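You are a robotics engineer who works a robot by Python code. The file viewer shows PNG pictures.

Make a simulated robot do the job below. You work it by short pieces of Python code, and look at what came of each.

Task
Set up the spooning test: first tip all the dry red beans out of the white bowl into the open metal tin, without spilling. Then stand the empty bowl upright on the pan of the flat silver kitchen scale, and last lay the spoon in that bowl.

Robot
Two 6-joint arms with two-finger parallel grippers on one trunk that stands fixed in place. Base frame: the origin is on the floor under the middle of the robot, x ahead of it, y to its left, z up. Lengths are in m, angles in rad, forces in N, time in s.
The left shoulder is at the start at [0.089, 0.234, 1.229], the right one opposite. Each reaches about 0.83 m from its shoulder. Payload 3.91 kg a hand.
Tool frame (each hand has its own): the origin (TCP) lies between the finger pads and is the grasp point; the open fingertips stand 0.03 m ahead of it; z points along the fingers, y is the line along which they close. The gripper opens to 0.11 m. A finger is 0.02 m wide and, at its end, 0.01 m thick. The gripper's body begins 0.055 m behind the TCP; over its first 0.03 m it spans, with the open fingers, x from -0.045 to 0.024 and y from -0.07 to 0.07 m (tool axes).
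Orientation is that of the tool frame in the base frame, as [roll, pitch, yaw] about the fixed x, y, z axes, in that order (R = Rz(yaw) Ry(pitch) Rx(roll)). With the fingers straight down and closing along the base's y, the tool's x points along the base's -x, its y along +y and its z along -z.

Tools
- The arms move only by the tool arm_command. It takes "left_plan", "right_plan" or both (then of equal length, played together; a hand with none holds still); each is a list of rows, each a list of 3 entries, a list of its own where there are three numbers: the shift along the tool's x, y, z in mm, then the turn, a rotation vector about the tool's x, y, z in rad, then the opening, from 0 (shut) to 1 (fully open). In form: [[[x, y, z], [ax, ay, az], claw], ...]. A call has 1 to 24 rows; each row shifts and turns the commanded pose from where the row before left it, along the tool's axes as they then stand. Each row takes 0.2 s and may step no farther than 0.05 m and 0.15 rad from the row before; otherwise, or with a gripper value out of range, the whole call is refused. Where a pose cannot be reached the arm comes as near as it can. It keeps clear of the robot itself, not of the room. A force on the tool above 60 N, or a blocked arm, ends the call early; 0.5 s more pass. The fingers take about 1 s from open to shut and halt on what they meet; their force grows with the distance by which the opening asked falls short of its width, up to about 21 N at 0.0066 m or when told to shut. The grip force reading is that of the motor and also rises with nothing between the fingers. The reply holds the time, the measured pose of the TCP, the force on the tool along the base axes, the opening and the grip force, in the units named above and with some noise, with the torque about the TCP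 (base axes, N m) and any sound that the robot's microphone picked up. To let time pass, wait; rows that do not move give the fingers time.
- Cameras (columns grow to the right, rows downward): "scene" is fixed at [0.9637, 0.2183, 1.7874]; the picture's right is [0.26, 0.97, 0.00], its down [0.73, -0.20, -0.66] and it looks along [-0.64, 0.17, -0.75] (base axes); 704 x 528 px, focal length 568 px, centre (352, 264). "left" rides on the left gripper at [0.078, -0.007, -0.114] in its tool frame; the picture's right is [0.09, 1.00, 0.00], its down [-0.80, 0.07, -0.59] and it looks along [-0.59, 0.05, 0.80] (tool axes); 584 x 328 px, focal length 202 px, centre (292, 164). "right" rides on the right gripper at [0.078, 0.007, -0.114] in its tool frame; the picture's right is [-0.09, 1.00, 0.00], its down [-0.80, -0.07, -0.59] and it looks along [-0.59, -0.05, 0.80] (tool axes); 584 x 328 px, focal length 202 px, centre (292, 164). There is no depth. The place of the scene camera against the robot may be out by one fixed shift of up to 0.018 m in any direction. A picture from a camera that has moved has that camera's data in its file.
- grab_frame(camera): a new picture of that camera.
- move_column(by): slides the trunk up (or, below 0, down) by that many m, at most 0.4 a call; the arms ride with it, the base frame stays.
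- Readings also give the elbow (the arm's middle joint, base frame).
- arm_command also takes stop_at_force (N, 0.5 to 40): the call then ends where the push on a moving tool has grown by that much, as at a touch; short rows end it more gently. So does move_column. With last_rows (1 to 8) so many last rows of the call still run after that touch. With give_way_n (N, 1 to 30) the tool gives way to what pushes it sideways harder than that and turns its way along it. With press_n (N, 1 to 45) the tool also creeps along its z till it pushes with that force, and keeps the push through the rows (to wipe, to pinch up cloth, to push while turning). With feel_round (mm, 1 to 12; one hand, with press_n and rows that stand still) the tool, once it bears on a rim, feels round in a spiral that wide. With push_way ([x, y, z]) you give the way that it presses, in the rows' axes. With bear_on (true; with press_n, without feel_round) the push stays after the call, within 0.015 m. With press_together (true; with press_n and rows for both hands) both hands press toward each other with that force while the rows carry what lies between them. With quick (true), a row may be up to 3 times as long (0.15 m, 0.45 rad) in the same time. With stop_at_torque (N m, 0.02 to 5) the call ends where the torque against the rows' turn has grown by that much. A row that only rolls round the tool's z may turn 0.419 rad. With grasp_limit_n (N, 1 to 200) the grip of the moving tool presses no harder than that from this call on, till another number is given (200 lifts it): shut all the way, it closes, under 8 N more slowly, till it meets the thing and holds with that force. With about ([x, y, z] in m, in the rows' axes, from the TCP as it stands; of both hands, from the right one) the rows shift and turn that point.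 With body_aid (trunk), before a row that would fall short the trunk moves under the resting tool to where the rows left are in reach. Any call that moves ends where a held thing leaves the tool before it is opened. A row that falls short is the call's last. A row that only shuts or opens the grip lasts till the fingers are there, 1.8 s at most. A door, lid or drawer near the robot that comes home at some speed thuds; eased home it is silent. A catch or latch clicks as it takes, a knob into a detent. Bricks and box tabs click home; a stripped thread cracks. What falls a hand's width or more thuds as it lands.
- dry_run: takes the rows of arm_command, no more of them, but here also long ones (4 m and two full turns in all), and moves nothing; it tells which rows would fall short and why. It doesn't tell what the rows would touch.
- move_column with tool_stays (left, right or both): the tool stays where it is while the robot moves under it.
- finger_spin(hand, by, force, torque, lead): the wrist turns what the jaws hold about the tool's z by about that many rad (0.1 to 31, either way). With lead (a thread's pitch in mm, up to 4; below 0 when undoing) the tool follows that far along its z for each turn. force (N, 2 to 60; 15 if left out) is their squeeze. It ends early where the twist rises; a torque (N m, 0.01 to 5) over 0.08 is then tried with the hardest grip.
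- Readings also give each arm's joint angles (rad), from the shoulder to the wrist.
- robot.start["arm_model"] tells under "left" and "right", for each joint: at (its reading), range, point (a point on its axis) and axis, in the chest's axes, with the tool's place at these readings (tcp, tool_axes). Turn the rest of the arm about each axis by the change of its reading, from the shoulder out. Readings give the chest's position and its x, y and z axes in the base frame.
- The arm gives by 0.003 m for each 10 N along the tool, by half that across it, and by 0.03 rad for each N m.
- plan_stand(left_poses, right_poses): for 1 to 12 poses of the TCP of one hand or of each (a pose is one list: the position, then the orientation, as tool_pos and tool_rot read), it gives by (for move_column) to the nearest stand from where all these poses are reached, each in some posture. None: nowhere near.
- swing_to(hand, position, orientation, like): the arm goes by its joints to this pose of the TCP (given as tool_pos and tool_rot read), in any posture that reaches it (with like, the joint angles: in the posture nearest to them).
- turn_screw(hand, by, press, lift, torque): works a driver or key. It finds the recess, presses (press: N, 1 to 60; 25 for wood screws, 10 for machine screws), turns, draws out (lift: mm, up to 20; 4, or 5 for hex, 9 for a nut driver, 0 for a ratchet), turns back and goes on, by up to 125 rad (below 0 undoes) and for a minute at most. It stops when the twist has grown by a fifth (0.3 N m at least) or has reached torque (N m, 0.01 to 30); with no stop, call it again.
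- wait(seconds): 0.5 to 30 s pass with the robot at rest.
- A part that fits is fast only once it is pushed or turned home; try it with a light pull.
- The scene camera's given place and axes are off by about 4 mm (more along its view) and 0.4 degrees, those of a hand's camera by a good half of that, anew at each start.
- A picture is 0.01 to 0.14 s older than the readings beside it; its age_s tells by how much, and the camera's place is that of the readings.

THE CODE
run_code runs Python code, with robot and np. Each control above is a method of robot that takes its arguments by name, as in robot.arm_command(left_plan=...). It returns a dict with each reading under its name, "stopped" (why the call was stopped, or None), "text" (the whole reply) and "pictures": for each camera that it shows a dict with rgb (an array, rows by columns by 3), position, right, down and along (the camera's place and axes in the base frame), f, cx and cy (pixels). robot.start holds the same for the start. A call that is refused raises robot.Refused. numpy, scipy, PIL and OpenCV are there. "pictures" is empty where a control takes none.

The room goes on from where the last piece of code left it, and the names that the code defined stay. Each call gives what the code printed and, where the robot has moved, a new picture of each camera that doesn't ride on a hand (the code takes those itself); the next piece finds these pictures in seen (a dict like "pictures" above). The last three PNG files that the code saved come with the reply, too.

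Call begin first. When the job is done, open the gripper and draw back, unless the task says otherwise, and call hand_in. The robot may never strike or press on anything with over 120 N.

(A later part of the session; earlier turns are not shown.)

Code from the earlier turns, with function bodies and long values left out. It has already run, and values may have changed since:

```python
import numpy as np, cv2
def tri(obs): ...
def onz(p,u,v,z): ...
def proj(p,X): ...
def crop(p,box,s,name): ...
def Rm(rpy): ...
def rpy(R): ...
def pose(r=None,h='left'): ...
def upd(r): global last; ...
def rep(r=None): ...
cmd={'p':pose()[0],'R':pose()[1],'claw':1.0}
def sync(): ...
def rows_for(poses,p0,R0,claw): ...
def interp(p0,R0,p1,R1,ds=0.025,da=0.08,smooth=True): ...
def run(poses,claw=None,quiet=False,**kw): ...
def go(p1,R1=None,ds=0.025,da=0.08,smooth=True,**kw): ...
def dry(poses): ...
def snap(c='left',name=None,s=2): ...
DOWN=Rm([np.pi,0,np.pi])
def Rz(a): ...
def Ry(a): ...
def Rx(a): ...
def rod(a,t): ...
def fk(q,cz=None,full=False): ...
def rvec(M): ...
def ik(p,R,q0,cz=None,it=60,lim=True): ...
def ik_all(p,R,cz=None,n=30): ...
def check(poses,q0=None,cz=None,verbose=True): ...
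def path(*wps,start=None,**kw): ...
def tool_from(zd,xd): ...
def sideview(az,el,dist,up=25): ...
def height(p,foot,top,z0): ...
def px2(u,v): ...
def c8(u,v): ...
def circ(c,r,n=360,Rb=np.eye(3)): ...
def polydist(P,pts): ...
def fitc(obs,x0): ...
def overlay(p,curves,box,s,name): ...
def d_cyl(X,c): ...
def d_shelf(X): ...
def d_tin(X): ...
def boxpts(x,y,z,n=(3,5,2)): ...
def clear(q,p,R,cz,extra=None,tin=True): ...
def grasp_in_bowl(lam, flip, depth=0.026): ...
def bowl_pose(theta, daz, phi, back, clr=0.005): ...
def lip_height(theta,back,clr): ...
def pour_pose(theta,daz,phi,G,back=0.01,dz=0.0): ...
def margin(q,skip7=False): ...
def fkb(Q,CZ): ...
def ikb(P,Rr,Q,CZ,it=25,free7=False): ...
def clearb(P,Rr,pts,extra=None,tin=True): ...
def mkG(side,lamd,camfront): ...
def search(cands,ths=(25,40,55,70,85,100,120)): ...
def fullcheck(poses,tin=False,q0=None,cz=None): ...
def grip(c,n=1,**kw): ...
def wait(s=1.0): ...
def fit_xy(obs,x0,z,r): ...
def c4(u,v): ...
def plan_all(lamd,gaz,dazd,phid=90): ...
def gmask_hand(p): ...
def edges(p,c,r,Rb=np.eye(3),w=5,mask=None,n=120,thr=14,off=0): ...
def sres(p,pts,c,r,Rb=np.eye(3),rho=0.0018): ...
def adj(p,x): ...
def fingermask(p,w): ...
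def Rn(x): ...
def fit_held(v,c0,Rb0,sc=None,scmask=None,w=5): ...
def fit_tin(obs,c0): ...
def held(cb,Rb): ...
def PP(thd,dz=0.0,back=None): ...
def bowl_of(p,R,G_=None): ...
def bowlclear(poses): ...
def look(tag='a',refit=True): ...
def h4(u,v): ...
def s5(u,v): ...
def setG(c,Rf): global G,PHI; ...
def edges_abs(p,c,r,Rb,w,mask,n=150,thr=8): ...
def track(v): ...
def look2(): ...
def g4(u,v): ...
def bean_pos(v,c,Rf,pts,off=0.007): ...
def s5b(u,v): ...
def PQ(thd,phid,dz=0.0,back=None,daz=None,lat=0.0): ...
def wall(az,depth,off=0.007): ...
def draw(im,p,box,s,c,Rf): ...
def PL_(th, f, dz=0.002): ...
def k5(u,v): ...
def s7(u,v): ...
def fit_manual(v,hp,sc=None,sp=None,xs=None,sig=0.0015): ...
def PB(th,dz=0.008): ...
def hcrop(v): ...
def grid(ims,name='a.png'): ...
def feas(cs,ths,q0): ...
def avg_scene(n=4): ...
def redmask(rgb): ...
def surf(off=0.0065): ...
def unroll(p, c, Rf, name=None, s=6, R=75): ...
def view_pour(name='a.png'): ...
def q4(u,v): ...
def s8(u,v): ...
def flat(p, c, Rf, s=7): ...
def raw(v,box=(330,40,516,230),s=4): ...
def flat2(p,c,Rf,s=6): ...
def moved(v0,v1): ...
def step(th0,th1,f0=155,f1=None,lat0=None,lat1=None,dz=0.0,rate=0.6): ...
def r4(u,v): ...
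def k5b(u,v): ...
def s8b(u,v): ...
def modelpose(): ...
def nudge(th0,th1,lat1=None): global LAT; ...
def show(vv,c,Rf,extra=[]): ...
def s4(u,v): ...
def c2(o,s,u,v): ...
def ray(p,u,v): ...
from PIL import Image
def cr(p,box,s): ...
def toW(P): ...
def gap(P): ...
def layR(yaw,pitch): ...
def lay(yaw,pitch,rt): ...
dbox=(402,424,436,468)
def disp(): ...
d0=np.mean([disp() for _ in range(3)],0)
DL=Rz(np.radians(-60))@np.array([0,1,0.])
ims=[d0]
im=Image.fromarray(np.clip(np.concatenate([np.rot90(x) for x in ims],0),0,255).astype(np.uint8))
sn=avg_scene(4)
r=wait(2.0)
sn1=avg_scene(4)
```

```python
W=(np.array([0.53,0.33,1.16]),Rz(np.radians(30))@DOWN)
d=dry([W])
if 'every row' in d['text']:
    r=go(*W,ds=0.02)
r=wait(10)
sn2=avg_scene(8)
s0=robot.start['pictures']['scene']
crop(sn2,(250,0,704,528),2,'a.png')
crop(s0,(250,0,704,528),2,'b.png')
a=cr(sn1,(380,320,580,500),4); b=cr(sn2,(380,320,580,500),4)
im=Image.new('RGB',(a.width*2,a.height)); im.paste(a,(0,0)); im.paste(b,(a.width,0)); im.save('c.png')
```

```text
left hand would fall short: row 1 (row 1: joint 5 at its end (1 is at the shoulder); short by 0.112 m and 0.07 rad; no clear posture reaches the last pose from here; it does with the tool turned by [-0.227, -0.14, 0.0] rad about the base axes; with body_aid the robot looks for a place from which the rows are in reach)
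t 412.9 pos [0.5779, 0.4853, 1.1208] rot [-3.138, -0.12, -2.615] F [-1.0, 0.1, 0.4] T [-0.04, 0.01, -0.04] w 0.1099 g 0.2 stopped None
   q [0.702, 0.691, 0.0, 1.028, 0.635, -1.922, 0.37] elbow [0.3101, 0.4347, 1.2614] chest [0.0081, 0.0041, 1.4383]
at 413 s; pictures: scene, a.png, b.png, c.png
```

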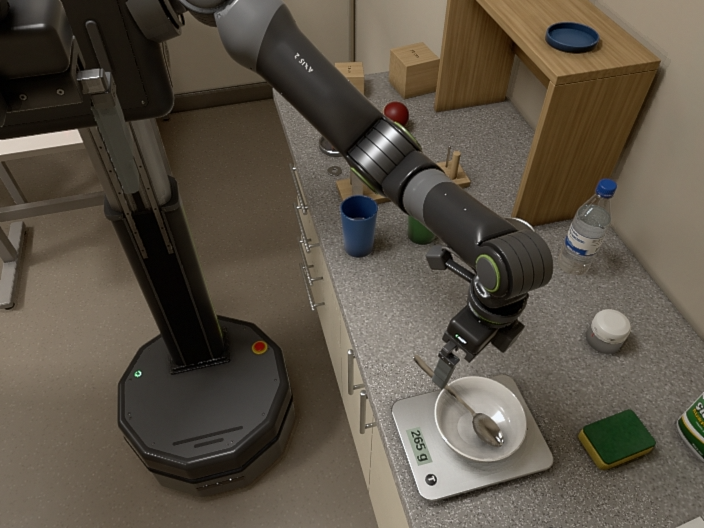

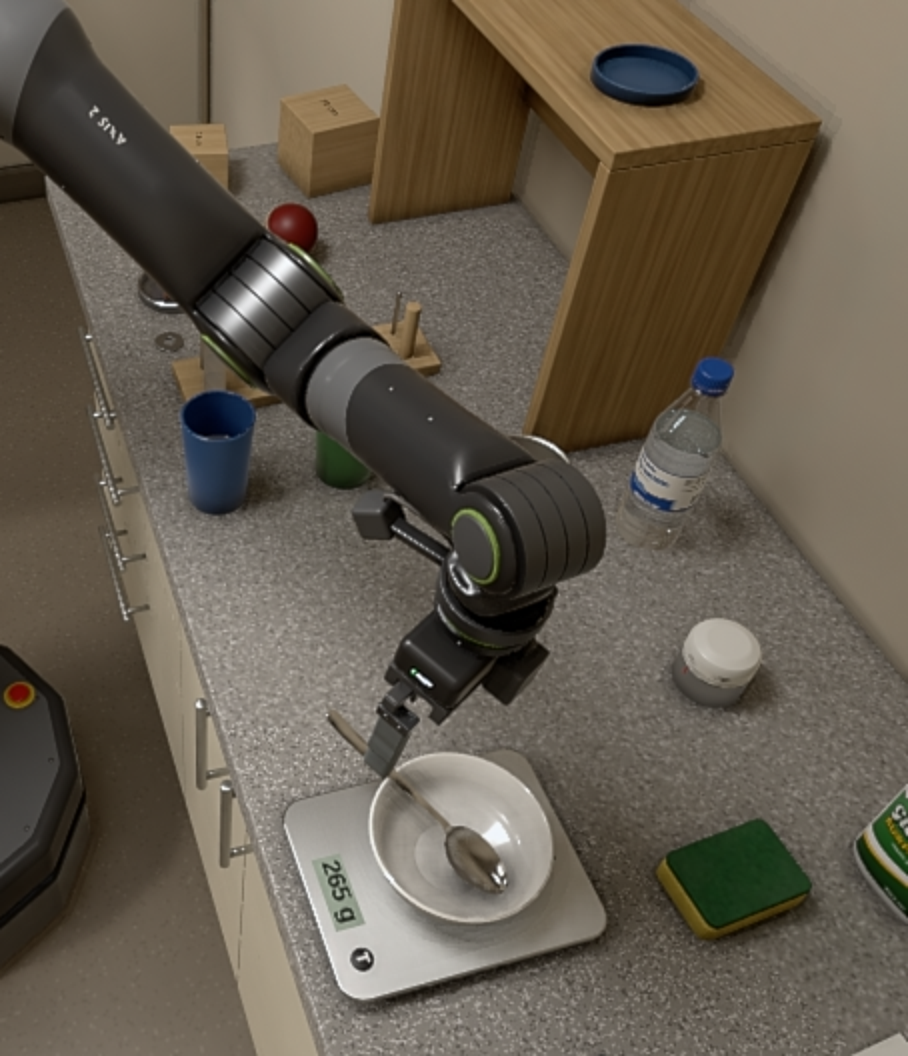

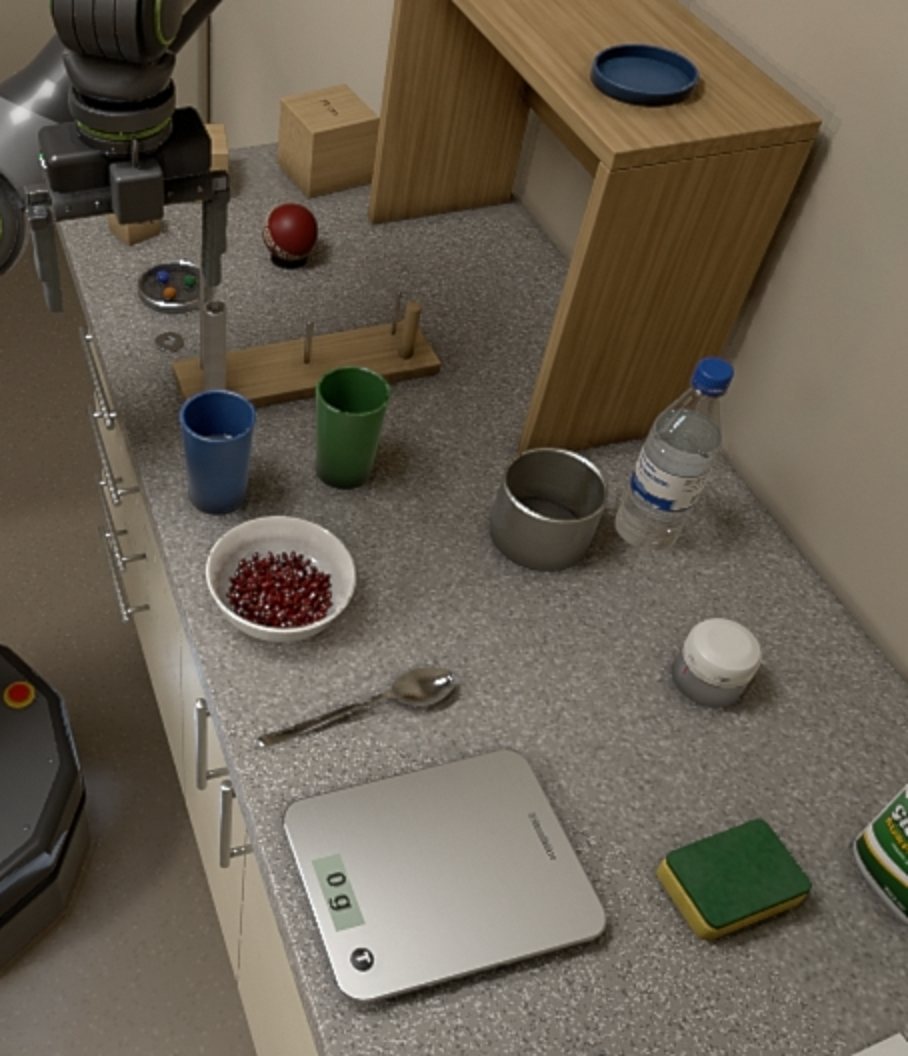

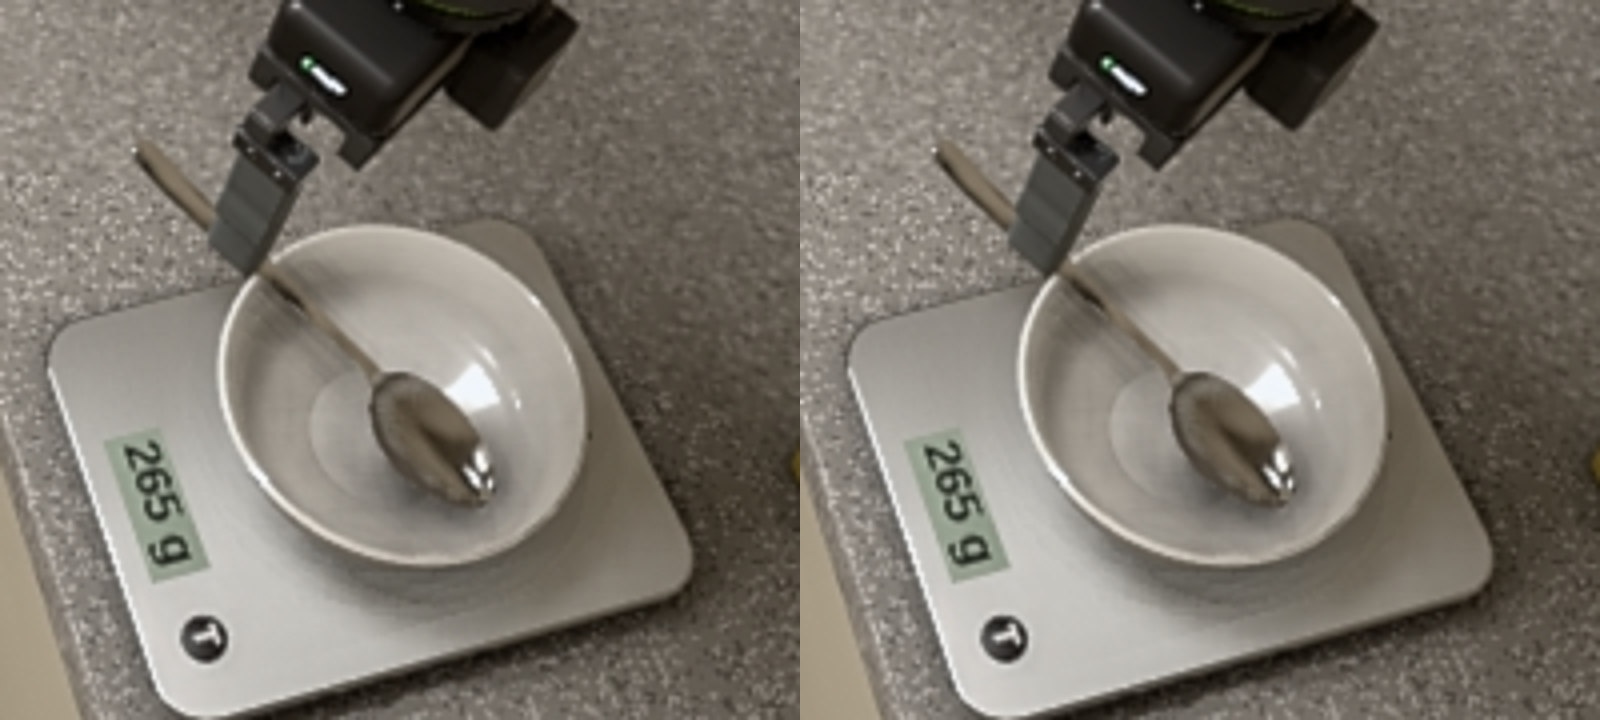

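```python
ok=False
for P,Rr in [((0.60,0.27,1.18),Ry(np.radians(-35))@DOWN),((0.58,0.30,1.17),Rz(np.radians(15))@Ry(np.radians(-30))@DOWN),((0.62,0.33,1.2),Rz(np.radians(15))@Ry(np.radians(-40))@DOWN)]:
    W=(np.array(P),Rr); print(Rr[:,2])
    d=dry([W])
    if 'every row' in d['text']: ok=True; break
if ok:
    e,m,qs=check(path(W))
    r=go(*W,ds=0.02)
    r=wait(2)
sn2=avg_scene(8)
crop(sn2,(250,0,704,528),2,'a.png')
A=np.asarray(sn2['rgb'],float); B=np.asarray(s0['rgb'],float)
import cv2
D=np.abs(cv2.GaussianBlur(A,(0,0),1.2)-cv2.GaussianBlur(B*A[400:520,560:700].mean()/B[400:520,560:700].mean(),(0,0),1.2)).max(2)
Image.fromarray(np.clip(D*4,0,255).astype(np.uint8)).resize((1408,1056)).save('b.png')
crop(sn2,(330,170,630,420),4,'c.png')
```

```text
[ 0.5736  0.     -0.8192]
every row is in reach
check: err 0.0000 margin 0.10 elbow z min 1.153 jump 0.08 end q [ 0.49  0.28  0.    1.86  0.24 -1.72  0.18]
t 416.9 pos [0.6012, 0.2688, 1.1813] rot [-3.137, 0.609, -3.137] F [0.2, -0.1, 0.1] T [-0.02, 0.03, -0.02] w 0.1099 g 0.1 stopped None
   q [0.483, 0.272, 0.0, 1.881, 0.227, -1.733, 0.19] elbow [0.2653, 0.3165, 1.1527] chest [0.0064, 0.0019, 1.4397]
   err mm [ 1.2 -1.2  1.3] rad [-0.0038  0.0019  0.002 ]
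t 418.9 pos [0.6012, 0.269, 1.1812] rot [-3.137, 0.609, -3.137] F [-0.7, -0.4, -0.3] T [0.04, 0.03, -0.03] w 0.1099 g 0.0 stopped None
   q [0.483, 0.272, 0.0, 1.881, 0.227, -1.733, 0.19] elbow [0.2653, 0.3165, 1.1527] chest [0.0063, 0.002, 1.4397]
at 419 s; pictures: scene, a.png, b.png, c.png
```

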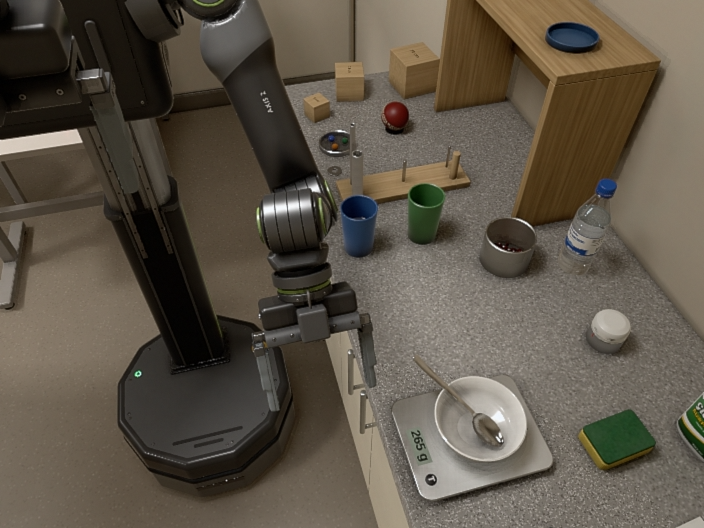

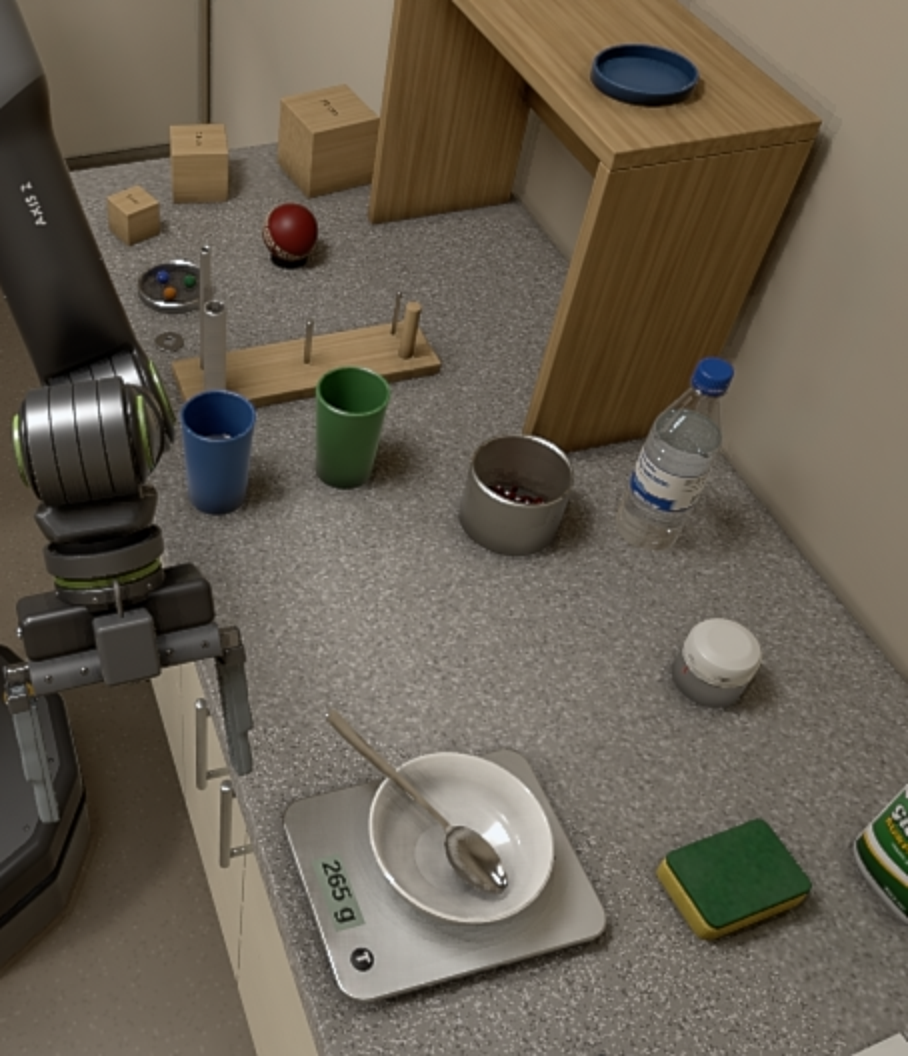

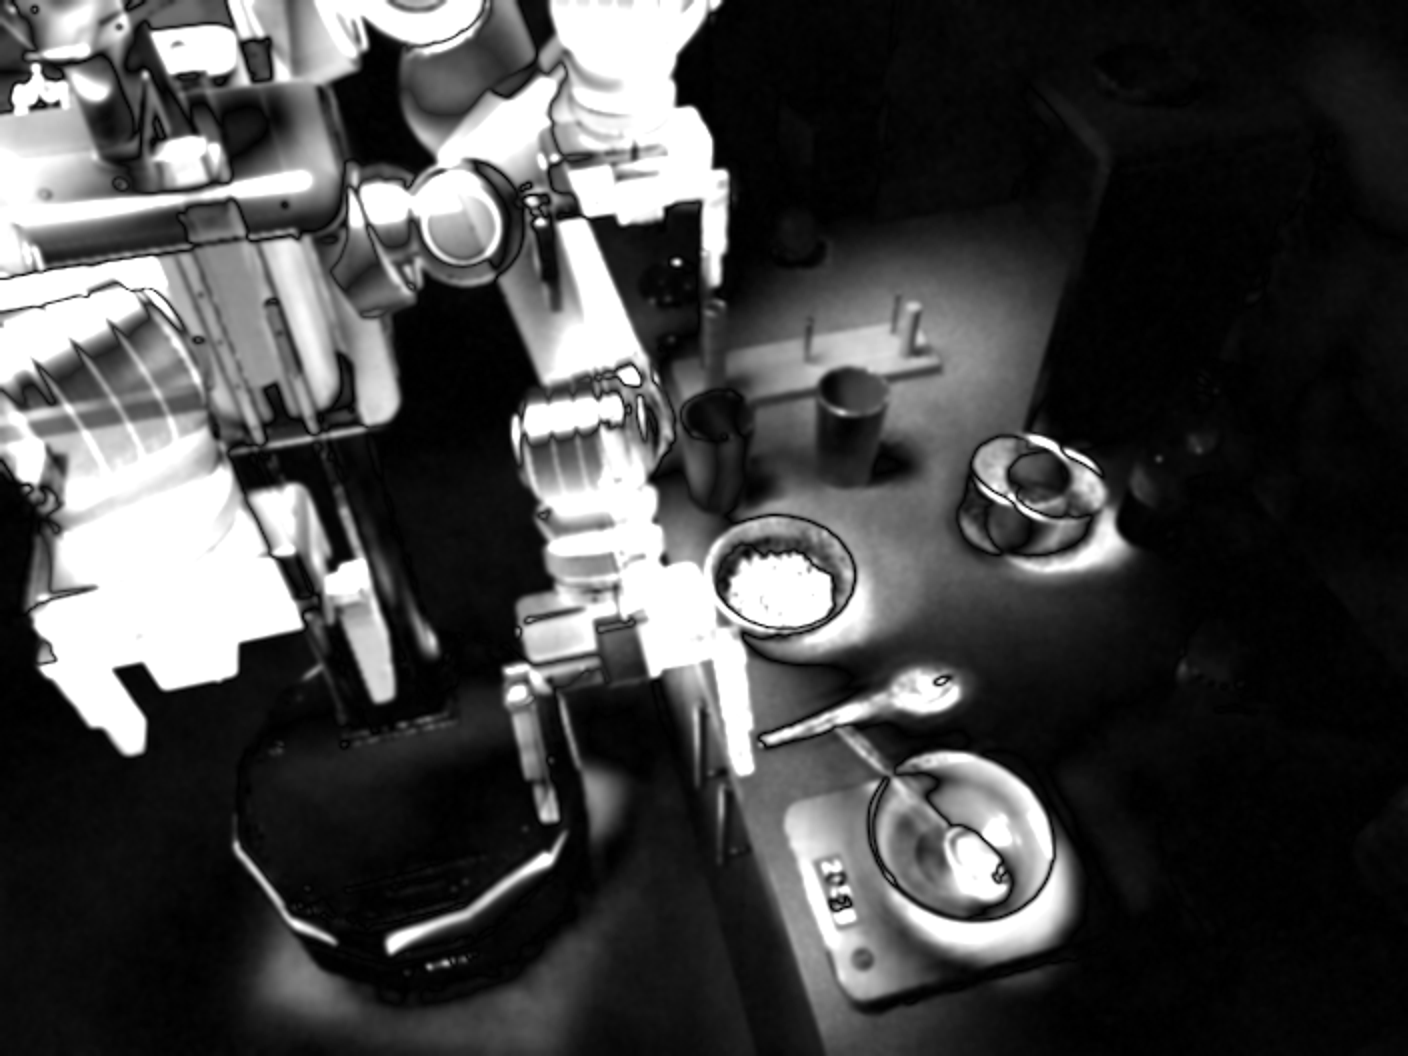

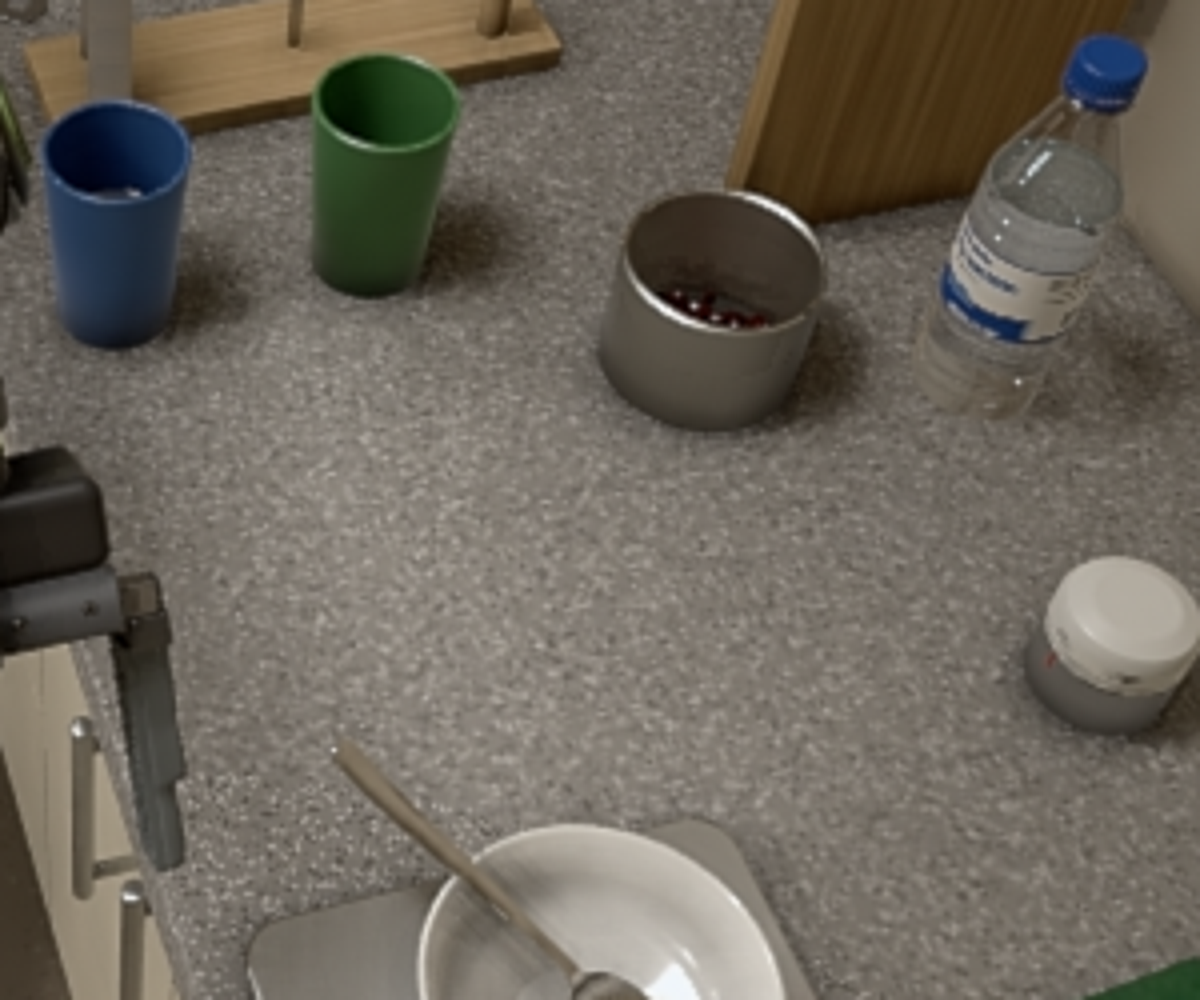

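Request:
hand_in()

```text
Handed in.
```

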